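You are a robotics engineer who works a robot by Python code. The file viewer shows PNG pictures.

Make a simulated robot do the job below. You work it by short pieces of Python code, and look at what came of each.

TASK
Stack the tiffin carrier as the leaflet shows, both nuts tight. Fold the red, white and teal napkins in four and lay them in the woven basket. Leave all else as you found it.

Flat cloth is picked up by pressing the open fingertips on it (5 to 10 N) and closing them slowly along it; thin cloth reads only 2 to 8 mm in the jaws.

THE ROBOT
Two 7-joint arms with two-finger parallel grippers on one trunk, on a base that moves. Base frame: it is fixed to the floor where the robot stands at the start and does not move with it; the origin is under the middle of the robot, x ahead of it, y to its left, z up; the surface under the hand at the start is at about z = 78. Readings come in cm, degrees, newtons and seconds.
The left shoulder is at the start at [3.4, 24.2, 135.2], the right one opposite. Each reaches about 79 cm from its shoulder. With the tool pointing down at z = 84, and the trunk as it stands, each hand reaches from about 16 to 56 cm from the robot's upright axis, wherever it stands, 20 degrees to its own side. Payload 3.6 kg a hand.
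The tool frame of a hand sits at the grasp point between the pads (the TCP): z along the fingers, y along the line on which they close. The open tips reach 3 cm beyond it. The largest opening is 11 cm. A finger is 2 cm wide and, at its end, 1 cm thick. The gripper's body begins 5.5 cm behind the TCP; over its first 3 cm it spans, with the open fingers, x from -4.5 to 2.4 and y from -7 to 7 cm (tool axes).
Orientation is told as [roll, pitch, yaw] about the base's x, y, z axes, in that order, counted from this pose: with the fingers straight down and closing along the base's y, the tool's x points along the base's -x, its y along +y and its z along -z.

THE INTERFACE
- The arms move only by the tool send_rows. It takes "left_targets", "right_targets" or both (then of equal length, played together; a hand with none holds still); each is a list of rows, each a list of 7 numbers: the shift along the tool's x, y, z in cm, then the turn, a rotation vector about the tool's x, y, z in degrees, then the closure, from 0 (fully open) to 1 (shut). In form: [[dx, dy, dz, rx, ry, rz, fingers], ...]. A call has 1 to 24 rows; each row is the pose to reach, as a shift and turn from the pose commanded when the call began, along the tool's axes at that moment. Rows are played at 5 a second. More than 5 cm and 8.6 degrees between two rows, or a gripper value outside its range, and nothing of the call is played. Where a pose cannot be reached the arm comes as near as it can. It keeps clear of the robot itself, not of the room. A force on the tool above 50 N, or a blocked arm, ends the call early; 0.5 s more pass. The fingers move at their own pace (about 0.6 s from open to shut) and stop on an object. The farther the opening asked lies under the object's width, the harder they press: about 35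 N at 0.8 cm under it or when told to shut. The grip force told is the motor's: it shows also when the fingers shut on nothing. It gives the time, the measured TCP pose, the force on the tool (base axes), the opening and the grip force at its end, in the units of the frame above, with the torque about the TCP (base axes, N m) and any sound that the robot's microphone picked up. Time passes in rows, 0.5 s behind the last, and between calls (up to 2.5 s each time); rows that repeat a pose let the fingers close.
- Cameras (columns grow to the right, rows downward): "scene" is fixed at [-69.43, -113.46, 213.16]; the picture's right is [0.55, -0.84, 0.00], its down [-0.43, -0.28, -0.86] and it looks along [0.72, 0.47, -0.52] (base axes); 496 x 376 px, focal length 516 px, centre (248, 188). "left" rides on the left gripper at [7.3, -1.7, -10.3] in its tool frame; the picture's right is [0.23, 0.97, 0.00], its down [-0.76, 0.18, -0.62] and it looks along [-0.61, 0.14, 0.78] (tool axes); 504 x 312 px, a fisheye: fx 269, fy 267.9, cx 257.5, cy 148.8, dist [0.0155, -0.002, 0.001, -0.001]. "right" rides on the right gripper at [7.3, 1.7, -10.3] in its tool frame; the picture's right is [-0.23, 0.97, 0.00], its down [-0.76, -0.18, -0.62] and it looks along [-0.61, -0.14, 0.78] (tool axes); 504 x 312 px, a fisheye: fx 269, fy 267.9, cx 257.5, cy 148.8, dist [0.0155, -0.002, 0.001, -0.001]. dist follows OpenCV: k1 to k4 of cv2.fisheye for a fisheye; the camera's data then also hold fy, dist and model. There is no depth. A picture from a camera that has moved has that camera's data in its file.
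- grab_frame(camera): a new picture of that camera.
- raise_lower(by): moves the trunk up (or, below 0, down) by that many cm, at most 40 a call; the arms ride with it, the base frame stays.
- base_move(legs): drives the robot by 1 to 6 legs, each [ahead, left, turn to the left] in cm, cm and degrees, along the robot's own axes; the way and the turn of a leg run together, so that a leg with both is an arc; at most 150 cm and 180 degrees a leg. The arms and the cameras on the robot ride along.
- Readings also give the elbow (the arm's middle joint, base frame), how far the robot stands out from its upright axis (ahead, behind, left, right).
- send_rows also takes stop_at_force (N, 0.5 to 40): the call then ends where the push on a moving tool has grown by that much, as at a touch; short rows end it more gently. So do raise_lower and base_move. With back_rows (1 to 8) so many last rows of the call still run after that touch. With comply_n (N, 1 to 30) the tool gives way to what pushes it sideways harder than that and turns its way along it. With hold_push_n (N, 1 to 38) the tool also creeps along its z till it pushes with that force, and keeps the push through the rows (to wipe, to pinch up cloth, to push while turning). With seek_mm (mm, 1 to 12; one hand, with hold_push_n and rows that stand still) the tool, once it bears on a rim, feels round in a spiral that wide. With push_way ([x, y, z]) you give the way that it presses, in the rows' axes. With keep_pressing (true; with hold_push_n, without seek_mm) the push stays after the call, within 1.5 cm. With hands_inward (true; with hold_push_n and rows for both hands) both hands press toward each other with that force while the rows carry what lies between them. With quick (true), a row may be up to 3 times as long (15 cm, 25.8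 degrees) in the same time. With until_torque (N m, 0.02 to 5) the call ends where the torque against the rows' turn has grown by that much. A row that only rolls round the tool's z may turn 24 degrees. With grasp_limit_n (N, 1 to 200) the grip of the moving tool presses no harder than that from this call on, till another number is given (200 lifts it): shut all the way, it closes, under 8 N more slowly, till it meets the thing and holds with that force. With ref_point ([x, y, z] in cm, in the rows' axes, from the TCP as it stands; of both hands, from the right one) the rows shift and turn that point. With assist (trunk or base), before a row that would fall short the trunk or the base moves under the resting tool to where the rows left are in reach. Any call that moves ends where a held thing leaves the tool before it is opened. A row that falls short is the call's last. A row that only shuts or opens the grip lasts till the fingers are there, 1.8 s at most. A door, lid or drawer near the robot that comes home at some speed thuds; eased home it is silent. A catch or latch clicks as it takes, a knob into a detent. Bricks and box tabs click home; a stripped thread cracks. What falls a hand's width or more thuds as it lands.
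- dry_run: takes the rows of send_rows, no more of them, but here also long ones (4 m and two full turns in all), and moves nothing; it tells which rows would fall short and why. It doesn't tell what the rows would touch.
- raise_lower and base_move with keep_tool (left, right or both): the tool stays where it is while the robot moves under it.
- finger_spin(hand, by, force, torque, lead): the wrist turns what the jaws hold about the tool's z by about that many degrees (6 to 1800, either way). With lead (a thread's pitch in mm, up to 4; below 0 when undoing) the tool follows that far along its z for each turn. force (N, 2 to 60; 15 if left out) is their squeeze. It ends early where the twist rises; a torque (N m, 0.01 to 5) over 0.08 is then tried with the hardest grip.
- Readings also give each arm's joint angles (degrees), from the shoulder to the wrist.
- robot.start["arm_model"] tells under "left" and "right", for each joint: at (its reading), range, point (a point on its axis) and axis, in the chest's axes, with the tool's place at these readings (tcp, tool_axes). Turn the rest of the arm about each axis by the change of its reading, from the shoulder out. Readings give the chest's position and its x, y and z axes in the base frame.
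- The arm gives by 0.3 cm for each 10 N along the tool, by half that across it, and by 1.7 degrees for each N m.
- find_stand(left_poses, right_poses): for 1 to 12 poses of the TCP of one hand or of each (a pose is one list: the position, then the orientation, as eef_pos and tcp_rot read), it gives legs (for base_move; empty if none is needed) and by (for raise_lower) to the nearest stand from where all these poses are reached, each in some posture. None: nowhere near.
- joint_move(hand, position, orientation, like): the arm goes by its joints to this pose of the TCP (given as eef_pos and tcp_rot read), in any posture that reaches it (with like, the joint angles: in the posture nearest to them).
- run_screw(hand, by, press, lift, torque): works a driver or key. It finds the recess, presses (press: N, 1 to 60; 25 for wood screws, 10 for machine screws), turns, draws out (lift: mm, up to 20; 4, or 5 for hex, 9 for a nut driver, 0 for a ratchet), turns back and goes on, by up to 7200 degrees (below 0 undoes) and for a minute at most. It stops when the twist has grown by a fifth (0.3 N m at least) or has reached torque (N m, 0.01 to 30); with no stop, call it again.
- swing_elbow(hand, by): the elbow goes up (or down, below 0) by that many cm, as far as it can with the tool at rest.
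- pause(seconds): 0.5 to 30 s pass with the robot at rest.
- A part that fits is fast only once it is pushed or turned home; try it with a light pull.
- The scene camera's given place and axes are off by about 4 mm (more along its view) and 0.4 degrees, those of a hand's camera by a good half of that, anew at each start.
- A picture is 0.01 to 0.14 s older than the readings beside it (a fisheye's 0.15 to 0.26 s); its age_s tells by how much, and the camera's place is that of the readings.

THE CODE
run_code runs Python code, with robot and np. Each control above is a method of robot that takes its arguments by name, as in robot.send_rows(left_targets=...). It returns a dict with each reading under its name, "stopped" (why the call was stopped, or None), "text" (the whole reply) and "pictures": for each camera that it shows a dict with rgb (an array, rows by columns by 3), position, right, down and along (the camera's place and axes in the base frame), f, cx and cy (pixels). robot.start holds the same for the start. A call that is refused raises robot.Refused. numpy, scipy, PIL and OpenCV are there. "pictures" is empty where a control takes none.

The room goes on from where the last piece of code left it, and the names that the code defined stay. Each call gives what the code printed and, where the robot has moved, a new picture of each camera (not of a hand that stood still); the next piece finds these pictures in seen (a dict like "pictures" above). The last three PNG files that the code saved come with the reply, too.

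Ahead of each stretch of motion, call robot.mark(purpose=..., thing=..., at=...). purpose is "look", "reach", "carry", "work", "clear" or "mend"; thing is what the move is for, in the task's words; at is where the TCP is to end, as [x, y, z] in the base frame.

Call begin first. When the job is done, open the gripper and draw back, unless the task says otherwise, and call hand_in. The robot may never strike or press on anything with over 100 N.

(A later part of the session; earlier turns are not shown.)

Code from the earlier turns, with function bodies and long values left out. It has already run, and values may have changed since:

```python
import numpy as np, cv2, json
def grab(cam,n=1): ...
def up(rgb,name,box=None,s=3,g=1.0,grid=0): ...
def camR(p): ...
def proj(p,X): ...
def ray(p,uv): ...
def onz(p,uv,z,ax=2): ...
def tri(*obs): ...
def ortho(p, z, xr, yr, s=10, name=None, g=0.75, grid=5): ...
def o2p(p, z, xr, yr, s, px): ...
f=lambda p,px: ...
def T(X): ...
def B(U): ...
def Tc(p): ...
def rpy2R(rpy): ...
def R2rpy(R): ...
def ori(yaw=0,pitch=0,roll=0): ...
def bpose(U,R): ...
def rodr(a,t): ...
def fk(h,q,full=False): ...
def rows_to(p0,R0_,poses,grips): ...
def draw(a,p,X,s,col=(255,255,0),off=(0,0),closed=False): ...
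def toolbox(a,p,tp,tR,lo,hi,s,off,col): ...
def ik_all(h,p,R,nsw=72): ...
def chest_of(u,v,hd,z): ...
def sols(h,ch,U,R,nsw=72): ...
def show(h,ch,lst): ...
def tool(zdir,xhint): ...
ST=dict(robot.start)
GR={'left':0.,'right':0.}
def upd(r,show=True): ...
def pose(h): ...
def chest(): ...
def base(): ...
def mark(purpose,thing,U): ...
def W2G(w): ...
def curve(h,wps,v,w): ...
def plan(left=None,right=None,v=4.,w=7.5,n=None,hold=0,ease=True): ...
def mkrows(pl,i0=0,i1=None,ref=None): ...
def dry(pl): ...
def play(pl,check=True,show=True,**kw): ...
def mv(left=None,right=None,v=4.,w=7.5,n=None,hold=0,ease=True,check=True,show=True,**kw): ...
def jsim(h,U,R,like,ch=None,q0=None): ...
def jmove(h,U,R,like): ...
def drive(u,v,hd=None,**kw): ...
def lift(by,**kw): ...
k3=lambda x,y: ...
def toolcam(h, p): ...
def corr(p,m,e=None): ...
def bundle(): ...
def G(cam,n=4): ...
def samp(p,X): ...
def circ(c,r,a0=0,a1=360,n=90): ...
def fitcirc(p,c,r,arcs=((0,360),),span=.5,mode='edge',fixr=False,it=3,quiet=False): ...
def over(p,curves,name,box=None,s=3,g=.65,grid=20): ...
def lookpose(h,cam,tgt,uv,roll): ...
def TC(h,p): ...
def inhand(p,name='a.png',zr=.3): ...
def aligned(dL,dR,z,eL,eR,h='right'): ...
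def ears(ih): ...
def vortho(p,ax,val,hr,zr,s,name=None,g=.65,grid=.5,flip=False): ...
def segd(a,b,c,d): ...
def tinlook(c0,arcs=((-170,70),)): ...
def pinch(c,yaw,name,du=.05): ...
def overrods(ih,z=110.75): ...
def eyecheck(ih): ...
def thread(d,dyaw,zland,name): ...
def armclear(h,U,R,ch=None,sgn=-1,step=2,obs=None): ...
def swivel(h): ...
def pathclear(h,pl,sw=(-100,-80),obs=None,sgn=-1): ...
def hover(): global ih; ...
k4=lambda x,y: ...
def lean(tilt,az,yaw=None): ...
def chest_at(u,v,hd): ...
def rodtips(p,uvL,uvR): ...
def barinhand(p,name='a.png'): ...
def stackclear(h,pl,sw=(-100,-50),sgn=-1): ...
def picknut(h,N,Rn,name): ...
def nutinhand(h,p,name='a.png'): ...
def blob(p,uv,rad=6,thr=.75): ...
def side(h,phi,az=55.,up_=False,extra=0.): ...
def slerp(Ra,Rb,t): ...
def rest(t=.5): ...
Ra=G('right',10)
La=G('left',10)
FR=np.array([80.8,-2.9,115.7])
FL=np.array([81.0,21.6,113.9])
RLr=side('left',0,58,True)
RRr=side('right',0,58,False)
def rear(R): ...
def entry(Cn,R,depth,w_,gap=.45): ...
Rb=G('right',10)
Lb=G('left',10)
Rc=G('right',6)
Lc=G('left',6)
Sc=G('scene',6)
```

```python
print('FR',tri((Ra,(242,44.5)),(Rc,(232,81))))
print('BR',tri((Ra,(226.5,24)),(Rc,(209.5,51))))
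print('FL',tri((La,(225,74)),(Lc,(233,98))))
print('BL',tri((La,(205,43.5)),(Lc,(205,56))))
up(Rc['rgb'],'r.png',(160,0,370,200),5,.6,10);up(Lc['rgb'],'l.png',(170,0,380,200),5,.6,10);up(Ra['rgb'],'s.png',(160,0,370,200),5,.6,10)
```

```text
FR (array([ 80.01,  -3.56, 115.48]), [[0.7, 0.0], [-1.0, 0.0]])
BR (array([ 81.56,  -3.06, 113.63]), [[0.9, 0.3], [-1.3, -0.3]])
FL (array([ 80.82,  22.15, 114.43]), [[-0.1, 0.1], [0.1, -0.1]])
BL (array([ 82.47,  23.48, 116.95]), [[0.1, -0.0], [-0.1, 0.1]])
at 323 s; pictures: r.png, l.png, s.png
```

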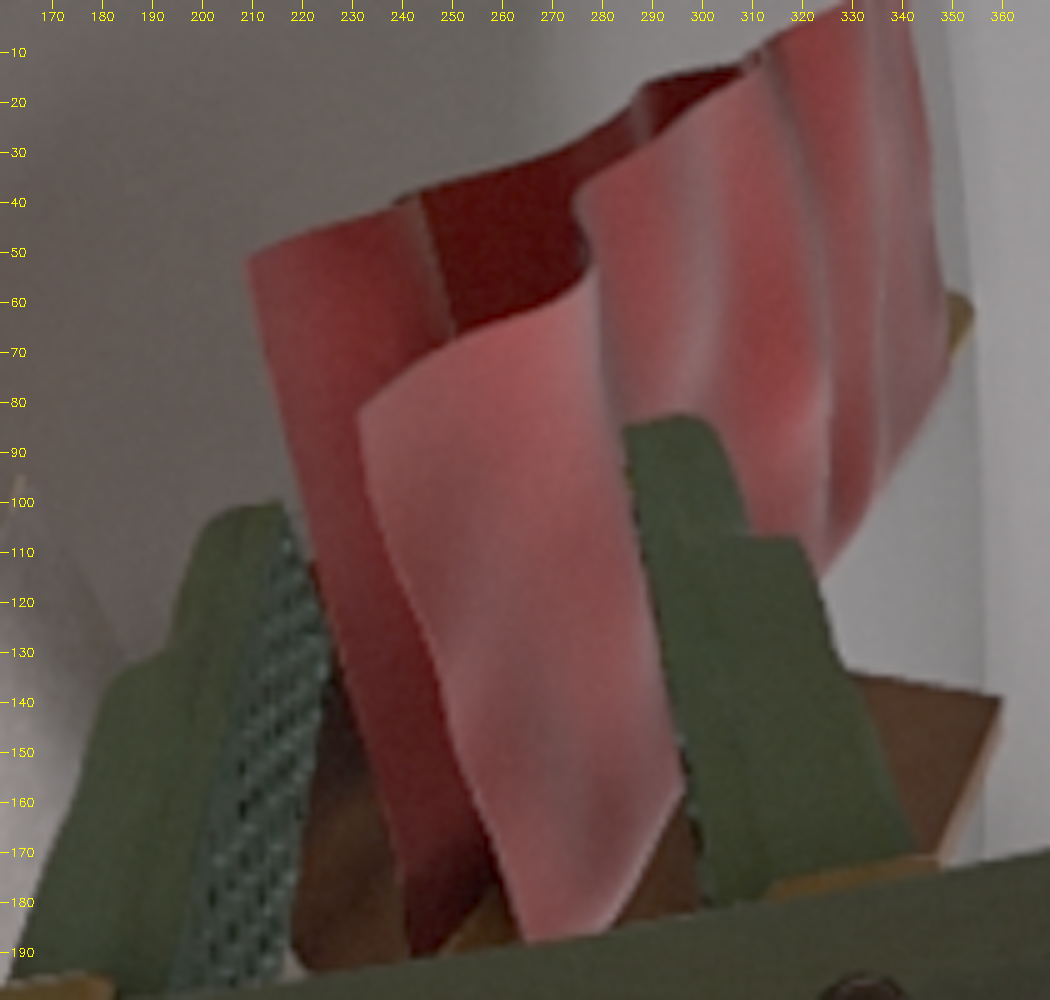

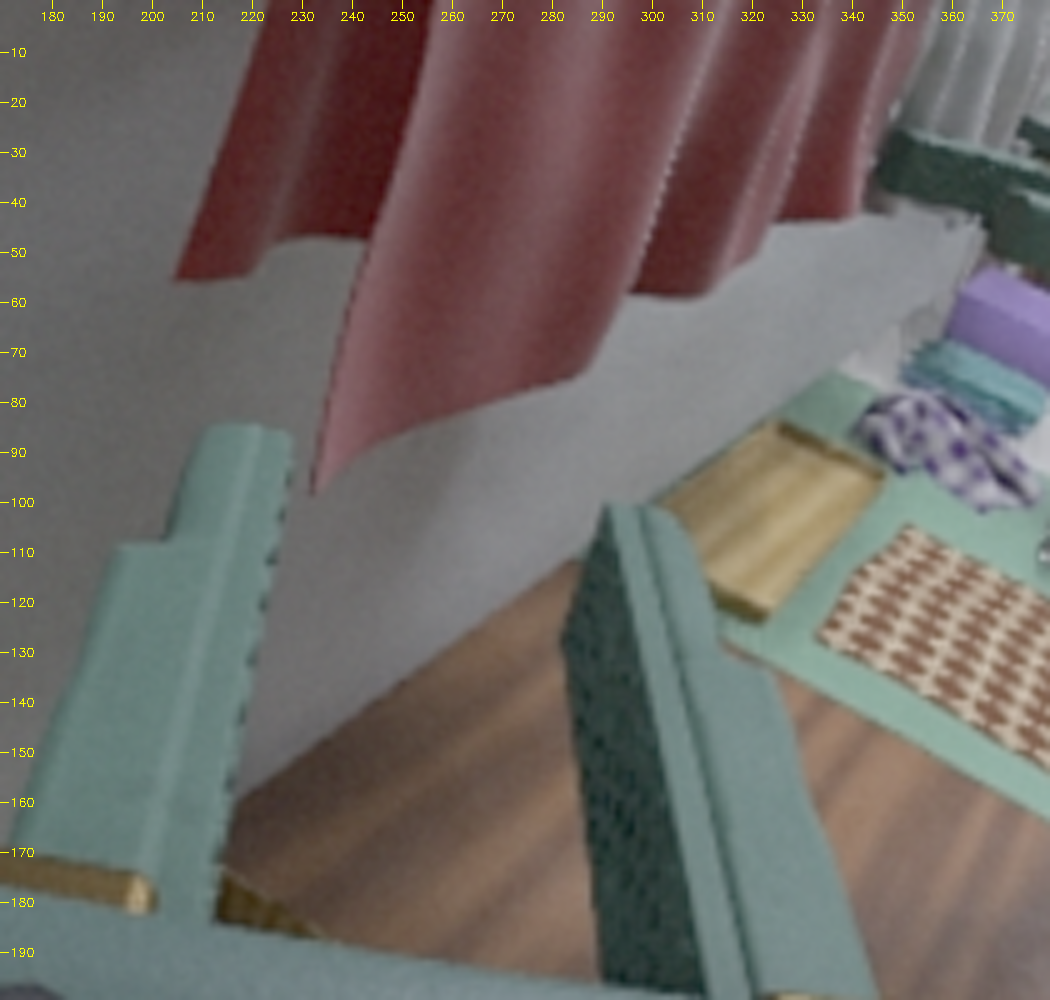

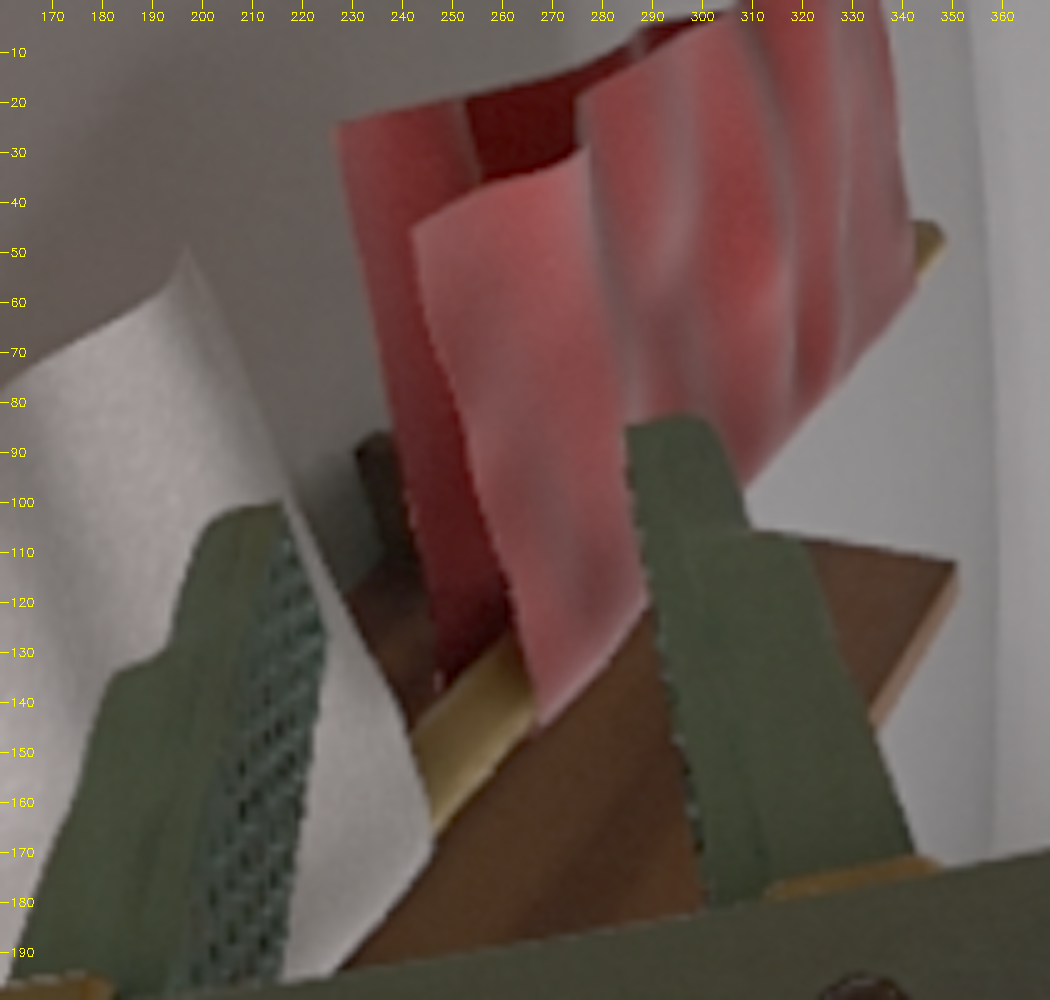

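```python
def intool(h,X): p,R=pose(h); return (R.T@(np.asarray(X,float)-p)).round(2)
for nm,h,pic,uv in[('FR','right',Rc,(231.5,81.5)),('BR','right',Rc,(209.5,51)),('FL','left',Lc,(232,98.5)),('BL','left',Lc,(204.5,55.5))]:
    print(nm)
    for uu in ([79.6,80,80.4,80.8] if nm=='FR' else [81.2,81.6,82.2,82.7] if nm=='BR' else [80.4,80.8,81.2] if nm=='FL' else [82.4,83,83.8]):
        X=onz(pic,uv,uu,0); print('  ',np.round(X,2),intool(h,X))
print('FR with left cam',tri((Rc,(231.5,81.5)),(Lc,(341,42))))
a=over(Lc,[],'l.png',(300,0,400,80),10,.6,10)
up(Sc['rgb'],'s.png',(195,110,285,200),11,.7,10)
print(proj(Sc,np.array([[80,-3.56,115.5],[80.8,-2.9,115.7],[80.82,22.15,114.43],[81,21.6,113.9]])))
print(proj(Lc,np.array([[80,-3.56,115.5],[80.8,-2.9,115.7],[81.56,-3.06,113.63]])))
```

```text
FR
   [ 79.6   -3.97 115.29] [ 1.4  -0.92  3.95]
   [ 80.    -3.55 115.52] [ 1.16 -1.03  4.52]
   [ 80.4   -3.13 115.76] [ 0.93 -1.14  5.08]
   [ 80.8   -2.71 115.99] [ 0.7  -1.26  5.65]
BR
   [ 81.2   -3.31 113.57] [ 3.11 -1.92  5.37]
   [ 81.6   -2.92 113.71] [ 2.97 -2.05  5.91]
   [ 82.2   -2.35 113.92] [ 2.76 -2.25  6.71]
   [ 82.7   -1.87 114.09] [ 2.58 -2.41  7.38]
FL
   [ 80.4   22.96 114.87] [-0.13 -1.39  4.03]
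   [ 80.8   22.3  114.45] [-0.55 -1.37  4.8 ]
   [ 81.2   21.64 114.04] [-0.96 -1.36  5.58]
BL
   [ 82.4   23.62 117.04] [ 2.04 -3.43  4.54]
   [ 83.    22.88 116.69] [ 1.69 -3.55  5.48]
   [ 83.8   21.9  116.23] [ 1.23 -3.7   6.74]
FR with left cam (array([ 80.72,  -2.81, 115.77]), [[-0.9, -2.3], [0.7, -0.8]])
[[254.4  172.86]
 [254.68 171.09]
 [212.64 152.6 ]
 [213.88 154.03]]
[[346.91  44.44]
 [341.18  41.35]
 [331.85  52.18]]
at 323 s; pictures: l.png, s.png
```

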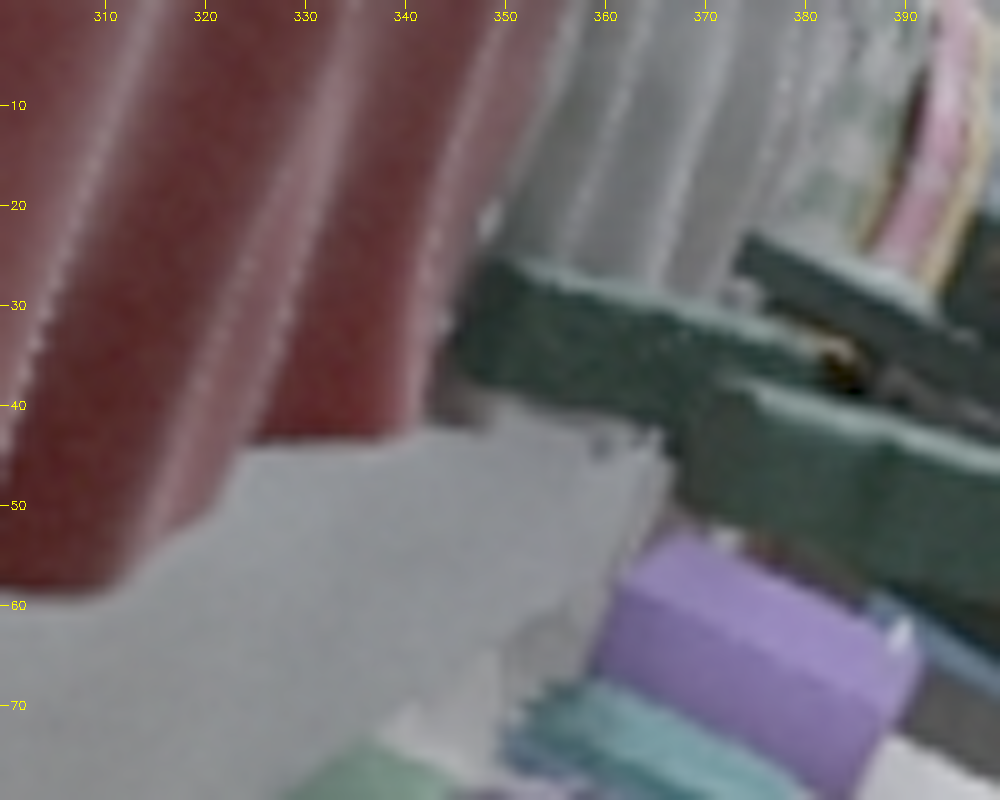

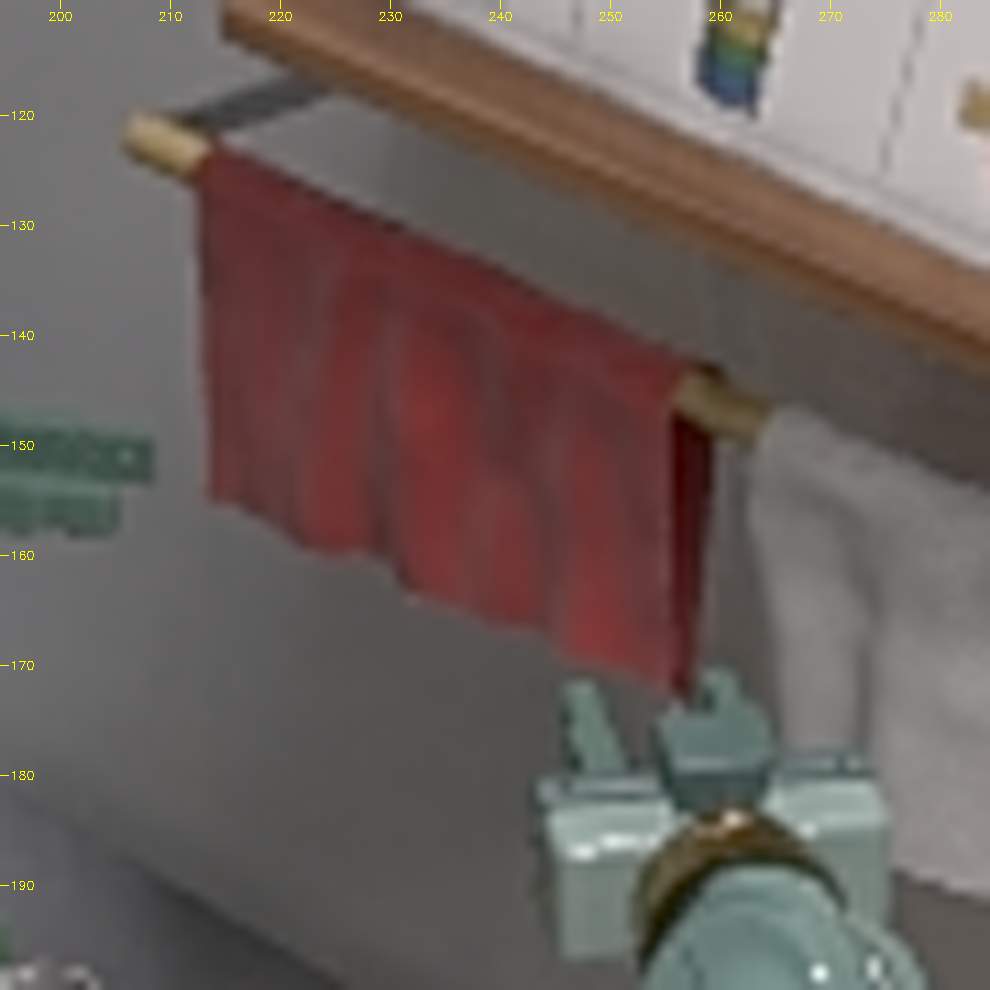

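```python
pR,_=pose('right'); pL,_=pose('left')
wr=[(pR+RRr@[0,0.2,2.9],RRr),(pR+RRr@[0,1.2,3.6],RRr),(pR+RRr@[0,1.9,4.7],RRr)]
wl=[(pL+RLr@[0.35,-0.12,2.7],RLr),(pL+RLr@[0.35,0.3,4.6],RLr)]
pl=plan(left=wl,right=wr,n=9)
print(dry(pl)); print(wr[-1][0],wl[-1][0])
mark('reach','red napkin',wr[-1][0])
r=play(pl); rest()
Rd=G('right',5);Ld=G('left',5);Sd=G('scene',5)
up(Rd['rgb'],'r.png',(130,0,400,230),4,.6,0);up(Ld['rgb'],'l.png',(130,0,400,230),4,.6,0);up(Sd['rgb'],'s.png',(185,105,295,205),9,.7,0)
```

```text
every row is in reach
[ 77.6   -1.81 116.71] [ 79.26  21.57 115.35]
t=325.8 stopped=None
 l p[ 79.25  21.56 115.37] rpy[-121.6   90.     0. ] F[ 2.9 -0.3 -1. ] M[-0.12 -0.07 -0.31] w3.42 g0 q[  85   49  -74   57  -27   61 -106] e[ 40  38 116]
 r p[ 77.64  -1.8  116.81] rpy[157.5 -89.8 -99.3] F[0.3 0.5 0.3] M[ 0.   -0.01  0.05] w3.72 g0 q[ 84  18 -73  74 113 -11 -33] e[ 48 -39 114]
 {"left joints allow a turn about the tool's z of": [70.0, -310.0], "right joints allow a turn about the tool's z of": [250.0, -150.0]}
at 326 s; pictures: scene, right, left, r.png, l.png, s.png
```

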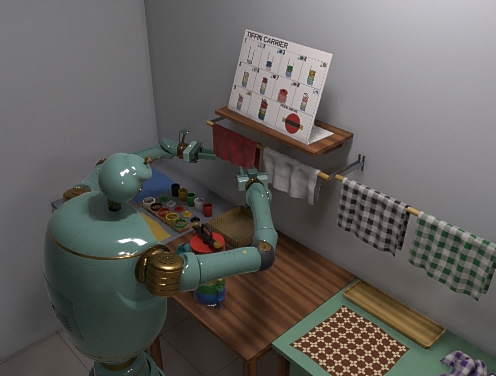

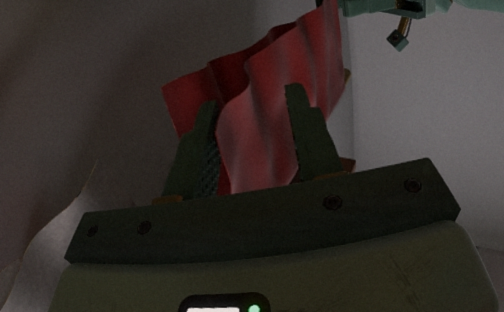

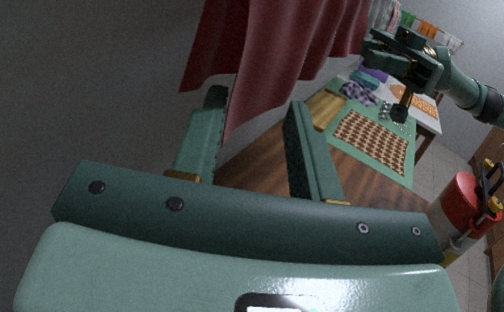

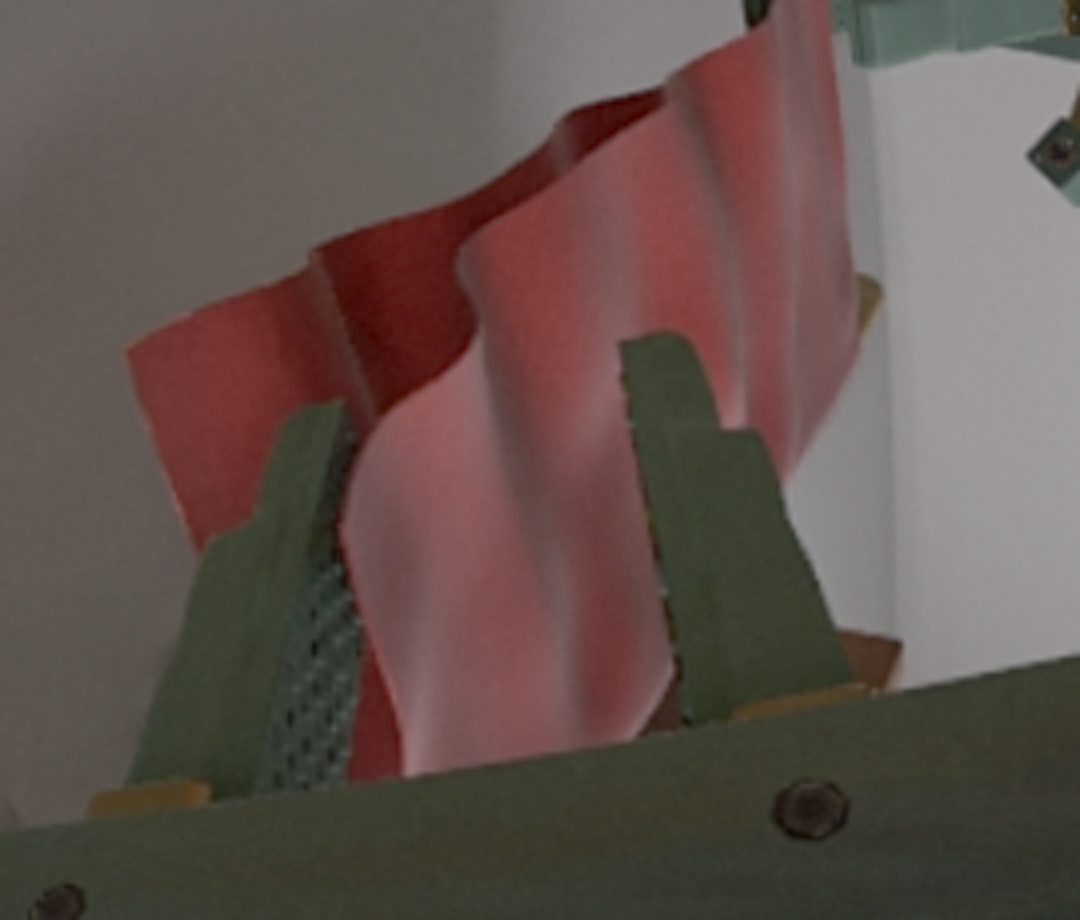

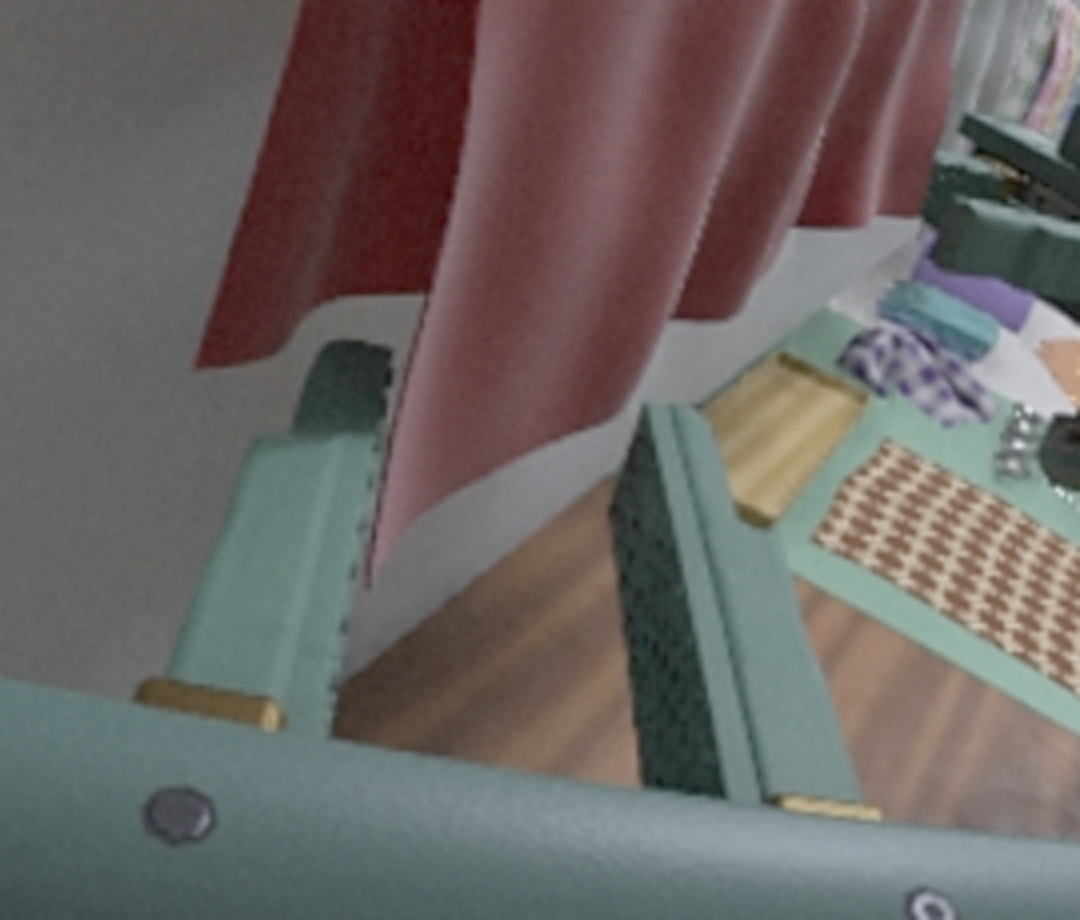

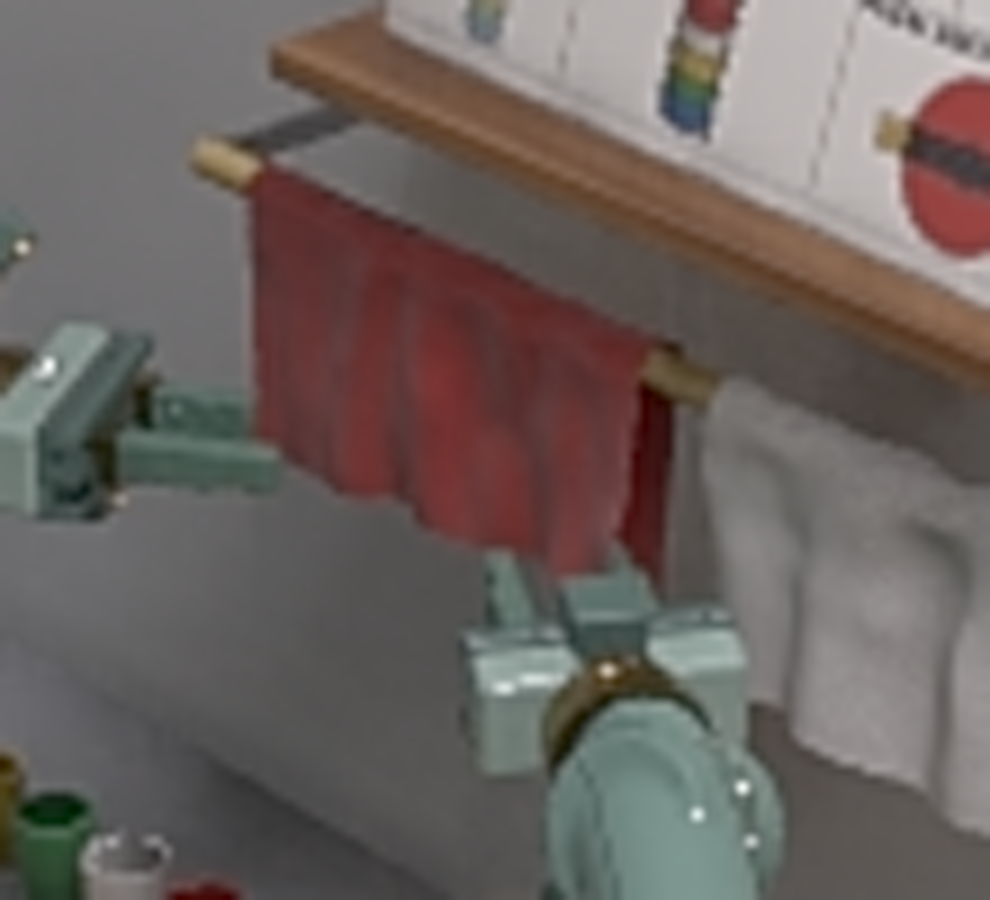

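```python
def ontool(h,pic,uv,val,ax=1):
    p,R=pose(h); o=R.T@(np.asarray(pic['position'])-p); d=R.T@ray(pic,uv); t=(val-o[ax])/d[ax]; return (o+t*d).round(2)
for y in(-1.8,-1.6): print('R corner',ontool('right',Rd,(215.5,131),y),'hem',ontool('right',Rd,(225,104),y+.4))
for x in(.6,1,1.5): print('R corner by x',ontool('right',Rd,(215.5,131),x,0))
print('L corner',tri((Lc,(232,98.5)),(Ld,(222.5,147))), intool('left',tri((Lc,(232,98.5)),(Ld,(222.5,147)))[0]))
for x in(-.6,-1,-1.4): print('L corner by x',ontool('left',Ld,(222.5,147),x,0),ontool('left',Ld,(238,126),x,0))
```

```text
R corner [ 0.34 -1.8   0.72] hem [ 0.67 -1.4   2.75]
R corner [ 0.71 -1.6   0.14] hem [ 1.06 -1.2   1.97]
R corner by x [ 0.6  -1.66  0.31]
R corner by x [ 1.   -1.44 -0.32]
R corner by x [ 1.5  -1.17 -1.11]
L corner (array([ 80.85,  21.95, 114.29]), [[2.0, 0.3], [-2.6, -0.4]]) [-1.07 -1.56  0.51]
L corner by x [-0.6  -1.45 -0.07] [-0.6  -0.81  1.95]
L corner by x [-1.   -1.44  0.43] [-1.   -0.76  2.54]
L corner by x [-1.4  -1.43  0.92] [-1.4  -0.72  3.14]
at 326 s; pictures: none, as the robot has not moved
```

```python
def two(u,vc,z,D,phi,az,extra=0.,g=1.0,du=0.,dz=0.):
    """both hands' waypoints from the line of the fingertips; du, dz: left minus right"""
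    o={}
    for h,s in(('left',1),('right',-1)):
        R=side(h,phi,az,h=='left',extra); tip=np.array([u+s*du/2,vc+s*D/2,z+s*dz/2]); o[h]=(tip-3*R[:,2],R,g)
    return o
def both(ws): return dict(left=[w['left'] for w in ws],right=[w['right'] for w in ws])
def tips(): 
    return {h:(pose(h)[0]+3*pose(h)[1][:,2]).round(2) for h in('left','right')}
print(tips())
ws=[two(74,9.7,115,19.3,25,56),two(67.5,8.5,112.5,20.3,55,52),two(64,4,110.5,20.5,75,48),two(64,-6,109.5,20.5,85,45),two(63.5,-14,108.5,20.5,90,45)]
pl=plan(**both(ws),v=3,w=6); print(len(pl['left']),dry(pl))
stackclear('right',pl,(-110,-50),0); stackclear('left',pl,(50,110),0)
print(swivel('left'),swivel('right'))
ch=chest()
for h in('left','right'):
    show(h,ch,[('w%d'%i,w[h][0],w[h][1]) for i,w in enumerate(ws+[two(63,-14,103,21,90,45),two(70,-14,96,21,90,45,10),two(76,-14,91,21,90,45,20),two(70,-14,88,21,90,45,10),two(62.5,-14,79.5,21,90,42)])])
```

```text
{'left': array([ 80.83,  19.01, 115.36]), 'right': array([ 79.22,   0.74, 116.81])}
20 every row is in reach
  arm/wrist/body: 6.5/12.8/12.5 6.6/12.0/10.9 6.6/11.4/9.7 6.8/10.9/9.1 7.0/10.7/9.0 7.2/10.5/7.8 7.4/10.5/6.8 7.7/10.6/6.3 8.0/10.8/5.9 8.4/11.1/5.6 9.0/11.5/5.3 9.8/12.1/4.3 10.9/13.0/4.5 12.2/14.4/5.8 14.2/16.3/7.5 16.4/18.1/9.3 18.4/19.8/11.3 20.2/21.4/13.2 22.1/23.1/15.2 22.9/23.8/15.9
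  arm/wrist/body: 31.2/40.2/33.3 31.8/39.8/32.5 32.2/39.5/31.8 32.5/39.2/31.3 32.6/39.1/30.9 32.8/38.9/30.5 32.8/38.7/30.1 32.9/38.5/29.7 32.9/38.2/29.3 32.9/37.9/28.9 32.9/37.0/28.0 32.8/35.6/26.6 32.5/34.1/25.1 32.1/32.4/23.6 30.8/30.0/21.5 28.3/27.6/19.5 25.9/25.4/17.4 23.7/23.4/15.4 21.5/21.4/13.7 20.6/20.7/13.0
77.99999999999999 -74.0
w0        | n39 m 20 q[ -46  127   33   81 -138  -53  109] e[ 36  41 129] | n49 m 63 q[ 56  43 -14  81 -99  82 -50] e[ 37  37 107]
w1        | n34 m 35 q[  54   35    0   91  129 -120 -129] e[ 38  34 104] | n43 m 53 q[  56   49  -16   91 -109   99  -22] e[ 36  39 108]
w2        | n32 m 28 q[  58   41  -15   95  136 -120 -107] e[ 38  36 107] | n40 m 49 q[  62   48  -25   95 -114  109   -4] e[ 37  39 109]
w3        | n23 m 34 q[  66   31  -29   95  130 -118  -92] e[ 43  31 107] | n30 m 49 q[  74   40  -44   95 -111  102   15] e[ 42  35 111]
w4        | n26 m 40 q[  66   18  -29   92  124 -121  -83] e[ 45  25 106] | n28 m 52 q[  78   31  -53   92 -109   95   27] e[ 45  31 112]
w5        | n25 m 45 q[  60   22  -34   94  118 -111  -92] e[ 43  27 104] | n26 m 50 q[  71   32  -53   94 -111   91   25] e[ 43  31 109]
w6        | n31 m 50 q[  69   27  -56   79  112  -79 -110] e[ 44  28 107] | n31 m 55 q[ 89  32 -90  79 -80  56  28] e[ 46  31 115]
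w7        | n32 m 46 q[  76   23  -74   62  115  -59 -119] e[ 46  26 109] | n31 m 47 q[ 84  24 -91  62 -79  50  28] e[ 47  26 113]
w8        | n31 m 49 q[  65   26  -63   72  111  -68 -122] e[ 43  28 105] | n30 m 52 q[ 80  29 -91  72 -78  51  21] e[ 45  29 111]
w9        | n32 m 44 q[  44   21  -44   77   98  -84 -128] e[37 26 97] | n29 m 54 q[ 71  31 -93  77 -83  49  13] e[ 43  30 107]
w0        | n33 m 48 q[100  25 -93  89  74 -15  48] e[ 47 -43 121] | n26 m 40 q[ 104   25  -98   89 -116   11 -132] e[ 47 -43 123]
w1        | n33 m 46 q[108  29 -97  98 103 -32  61] e[ 46 -45 125] | n24 m 37 q[ 112   29 -102   98  -88   27 -135] e[ 46 -44 126]
w2        | n29 m 45 q[ 97  34 -80  99 119 -59  71] e[ 45 -47 120] | n25 m 31 q[ 102   35  -86   99  -88   55 -141] e[ 45 -47 122]
w3        | n24 m 38 q[  65   24  -26   95  126 -122   93] e[ 44 -43 106] | n22 m 16 q[  90   43  -69   95  -92   81 -156] e[ 43 -51 117]
w4        | n22 m 25 q[  65   35  -27   91  139 -124   88] e[ 41 -49 108] | n19 m  6 q[-41 141  32  91 -21  62 163] e[ 39 -50 135]
w5        | n24 m 31 q[  56   35  -25   93  133 -120   81] e[ 39 -49 104] | n18 m  7 q[-47 140  32  93 -21  56 161] e[ 40 -51 132]
w6        | n32 m 50 q[  54   28  -24   77  114 -109   69] e[ 40 -45 102] | n23 m  8 q[ 52   1  14  77 156 153 135] e[ 42 -33  99]
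w7        | n54 m 52 q[ 62  29 -42  61 111 -83  56] e[ 42 -45 105] | n39 m 13 q[ 60 -10  35  61 146 129 139] e[ 44 -28 103]
w8        | n44 m 52 q[ 52  30 -34  70 112 -93  53] e[ 39 -46 101] | n27 m 16 q[ 50  -7  27  70 147 143 125] e[ 41 -29  98]
w9        | n40 m 53 q[ 39  30 -31  76 109 -95  43] e[ 34 -46  97] | n33 m 16 q[ 36  -7  24  76 147 145 113] e[ 35 -30  94]
at 326 s; pictures: scene
```

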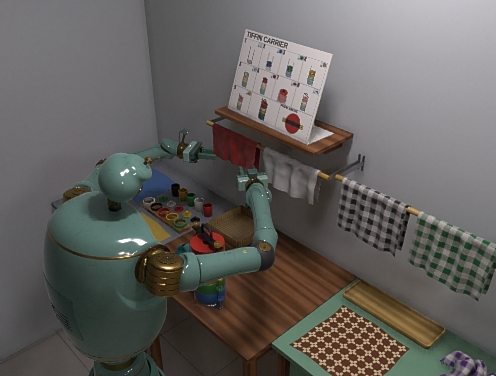

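```python
mark('reach','red napkin',pose('right')[0])
r=mv(left=[(None,None,1.0)],right=[(None,None,1.0)],n=3,hold=2,check=False)
ws=[two(74,9.7,115,19.3,25,56),two(67.5,9,112.5,20.3,55,52),two(64,7,109.5,20.5,80,47)]
pl=plan(**both(ws),v=3,w=6); print(len(pl['left']),dry(pl))
stackclear('right',pl,(-110,-50),0)
if ST['left_grip_width']<1 and ST['right_grip_width']<1:
    mark('carry','red napkin',ws[-1]['right'][0])
    r=play(pl,check=False); rest(1.0)
Re=G('right',3);Le=G('left',3);Se=G('scene',5)
up(Re['rgb'],'r.png',None,2,.6,0);up(Le['rgb'],'l.png',None,2,.6,0);up(Se['rgb'],'s.png',(130,105,330,305),5,.7,0)
```

```text
t=328.1 stopped=None
 l p[ 79.26  21.53 115.35] rpy[-121.6   90.     0. ] F[ 2.7 -0.3 -0.8] M[-0.1  -0.05 -0.3 ] w0.18 g35 q[  85   49  -74   57  -27   61 -106] e[ 40  38 116]
 r p[ 77.67  -1.75 116.85] rpy[123.7 -89.8 -65.5] F[0.1 0.6 0.2] M[ 0.02 -0.03  0.02] w0.18 g36 q[ 85  18 -74  74 113 -11 -32] e[ 48 -39 114]
 {"left joints allow a turn about the tool's z of": [70.0, -310.0], "right joints allow a turn about the tool's z of": [250.0, -150.0]}
15 every row is in reach
  arm/wrist/body: 6.5/12.8/12.6 6.6/12.0/11.0 6.7/11.4/9.8 6.8/11.0/9.1 6.9/10.7/9.0 7.1/10.5/7.9 7.3/10.4/6.8 7.5/10.5/6.3 7.8/10.7/5.9 8.0/10.9/5.7 8.3/11.3/5.5 8.6/11.7/5.2 8.8/12.1/4.6 9.0/12.5/4.3 9.1/12.7/4.3
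t=331.6 stopped=None
 l p[ 63.54  19.27 111.51] rpy[  46.8   10.  -179.7] F[ 1.8 -2.5 -0.5] M[-0.04  0.12 -0.22] w0.18 g35 q[ 120   63 -112   90  -58   74  -11] e[ 34  43 125]
 r p[ 63.59  -5.49 111.4 ] rpy[ 47.  -10.1   0.1] F[0.3 2.3 0. ] M[0.1  0.01 0.12] w0.18 g35 q[ 119   26 -111   94  144  -40   53] e[ 46 -43 129]
 {"left joints allow a turn about the tool's z of": [160.0, -190.0], "right joints allow a turn about the tool's z of": [130.0, -260.0]}
at 334 s; pictures: scene, right, left, r.png, l.png, s.png
```

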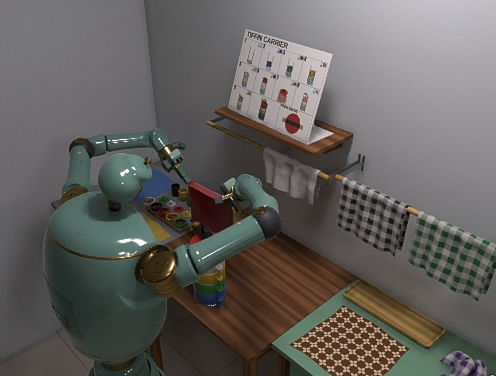

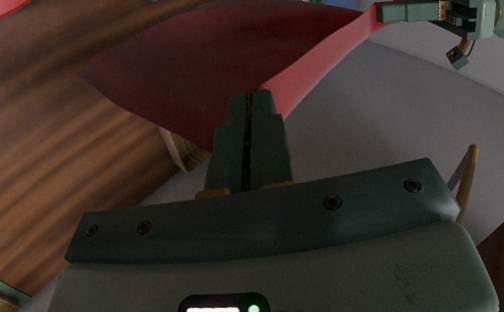

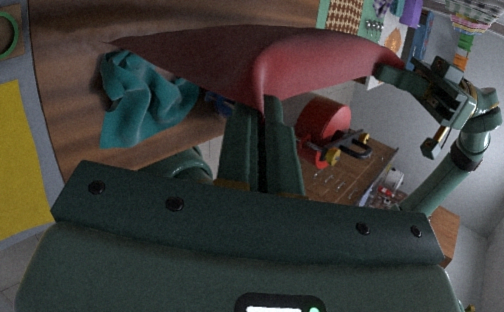

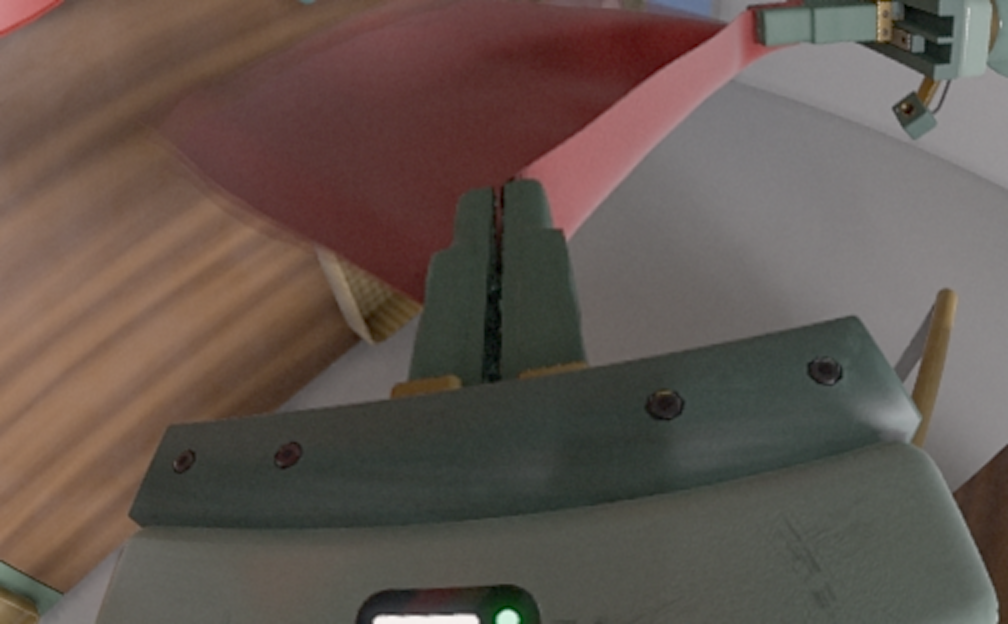

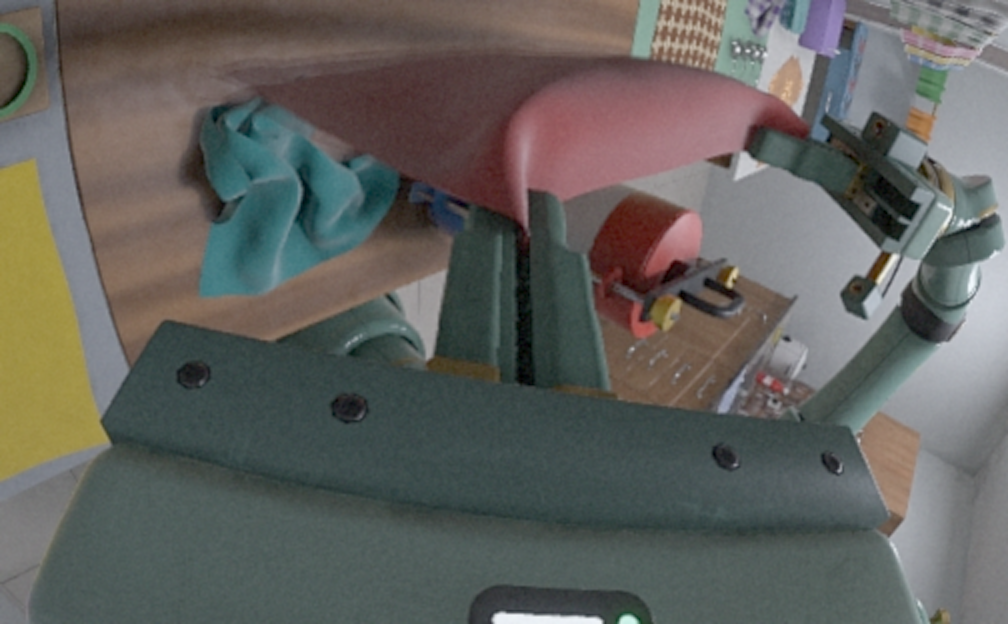

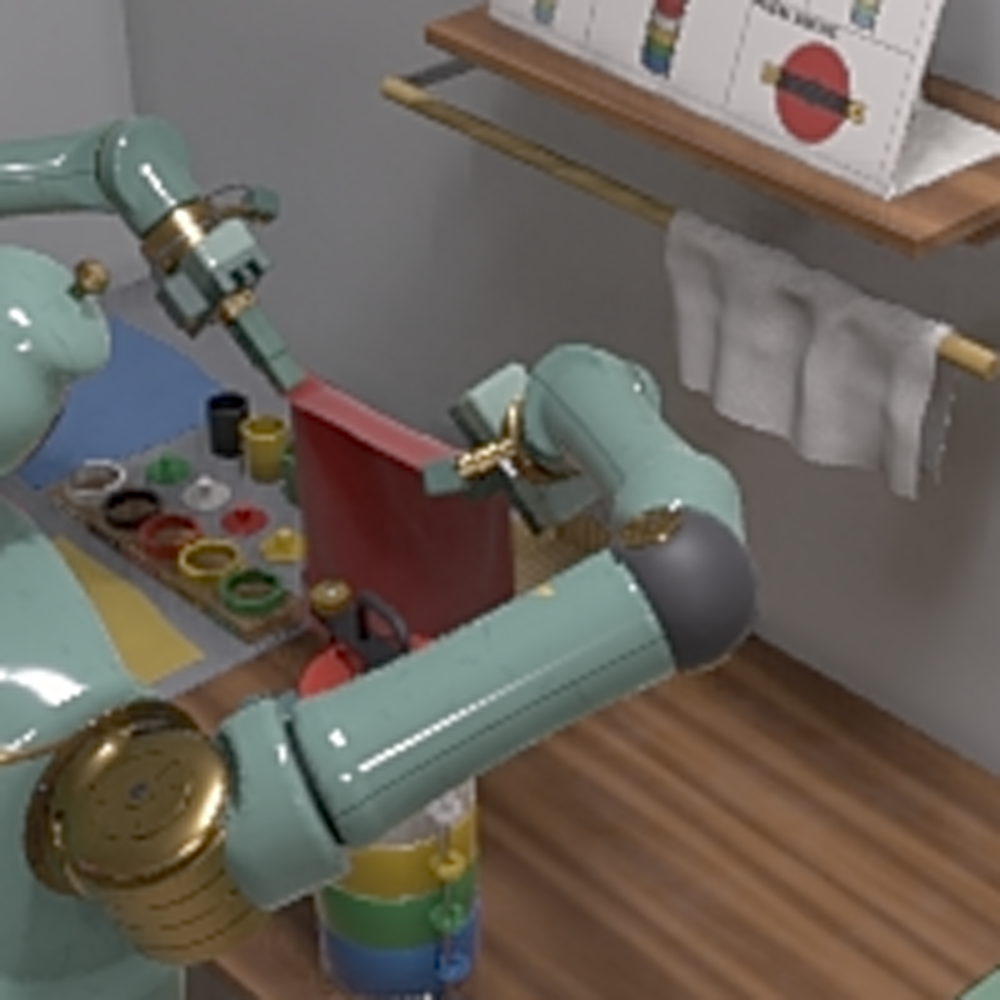

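```python
Re=G('right',4);Le=G('left',4);Se=G('scene',4)
print(tips())
up(Re['rgb'],'r.png',(40,0,400,170),3,.5,20);up(Le['rgb'],'l.png',(70,0,430,170),3,.5,20);up(Le['rgb'],'s.png',(85,15,215,160),8,.6,10)
```

```text
{'left': array([ 63.95,  17.11, 109.5 ]), 'right': array([ 63.96,  -3.25, 109.43])}
at 335 s; pictures: r.png, l.png, s.png
```

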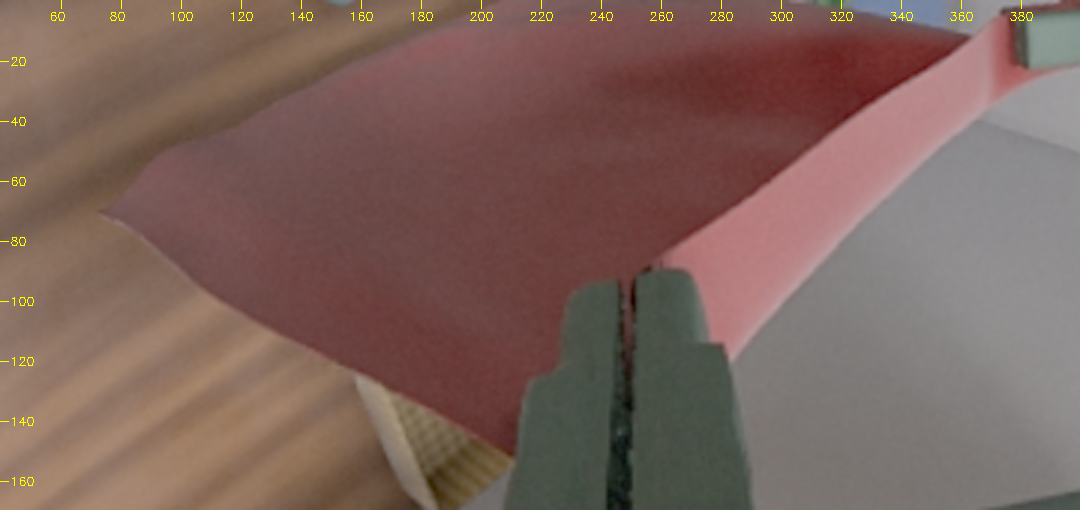

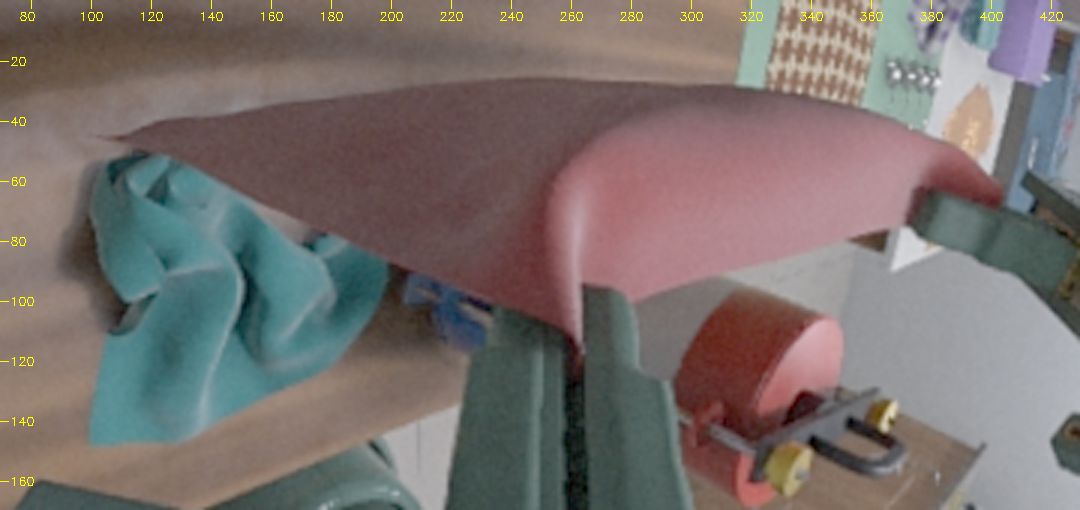

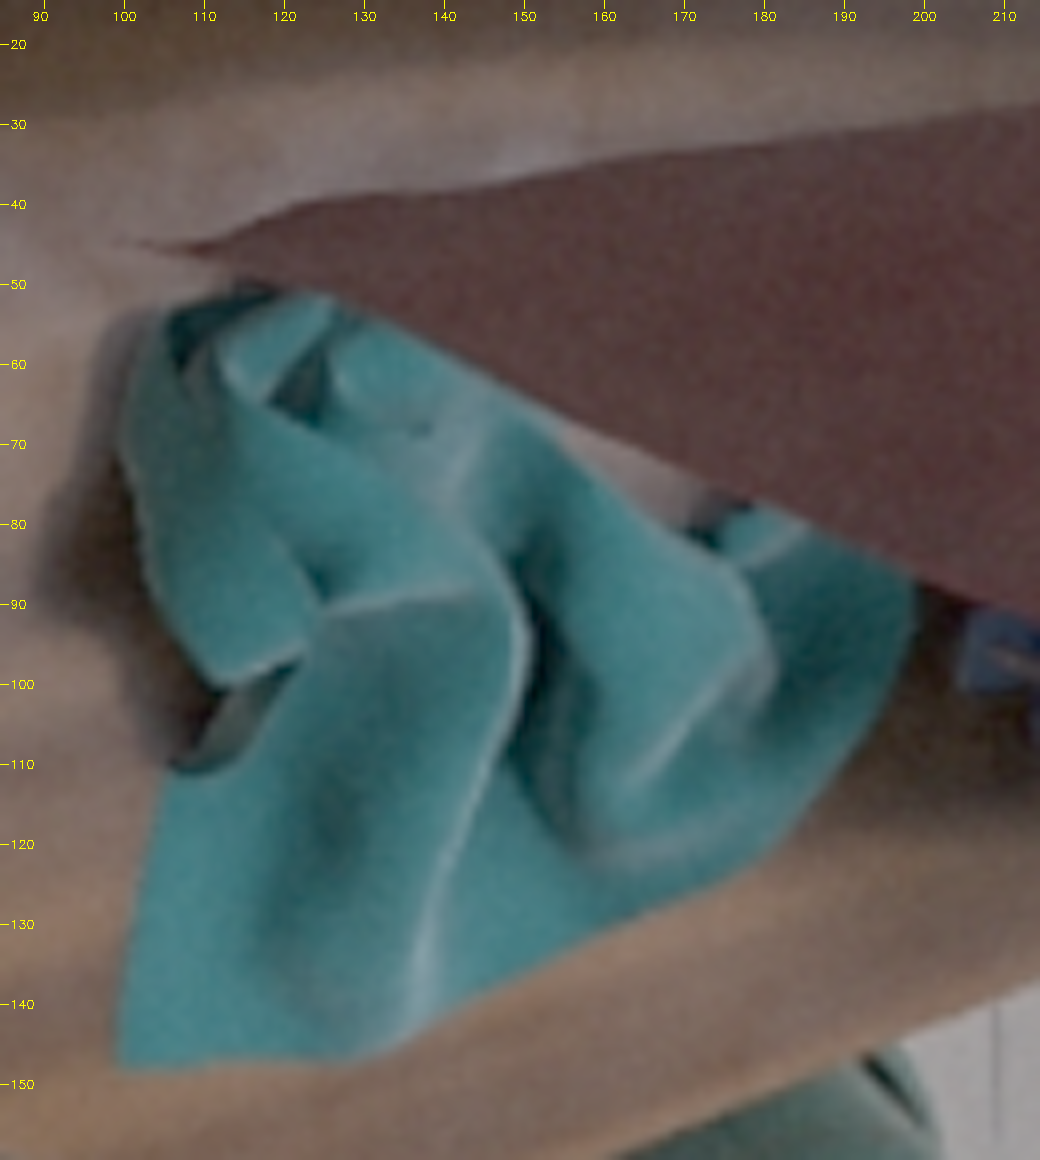

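```python
for z in(84,85,86,87,88): print(z,'L',onz(Le,(100,45),z).round(2),'R',onz(Re,(73,70),z).round(2))
print('left held corner',[ontool('left',Le,(262.5,121),x,0) for x in(1,0,-1)])
Sup=up(Se['rgb'],'s.png',(170,160,260,260),10,.6,10)
for z in(84,86,88): print(proj(Se,np.array([onz(Le,(100,45),z),onz(Re,(73,70),z)])))
```

```text
84 L [64.3 17.7 84. ] R [64.93 -8.11 84.  ]
85 L [64.46 17.99 85.  ] R [64.64 -8.21 85.  ]
86 L [64.62 18.28 86.  ] R [64.35 -8.31 86.  ]
87 L [64.78 18.58 87.  ] R [64.06 -8.41 87.  ]
88 L [64.94 18.87 88.  ] R [63.77 -8.52 88.  ]
left held corner [array([1.  , 0.17, 0.21]), array([0.  , 0.45, 1.83]), array([-1.  ,  0.73,  3.45])]
[[192.47 232.64]
 [234.81 259.92]]
[[191.92 227.89]
 [233.99 256.79]]
[[191.36 223.12]
 [233.16 253.62]]
at 335 s; pictures: s.png
```

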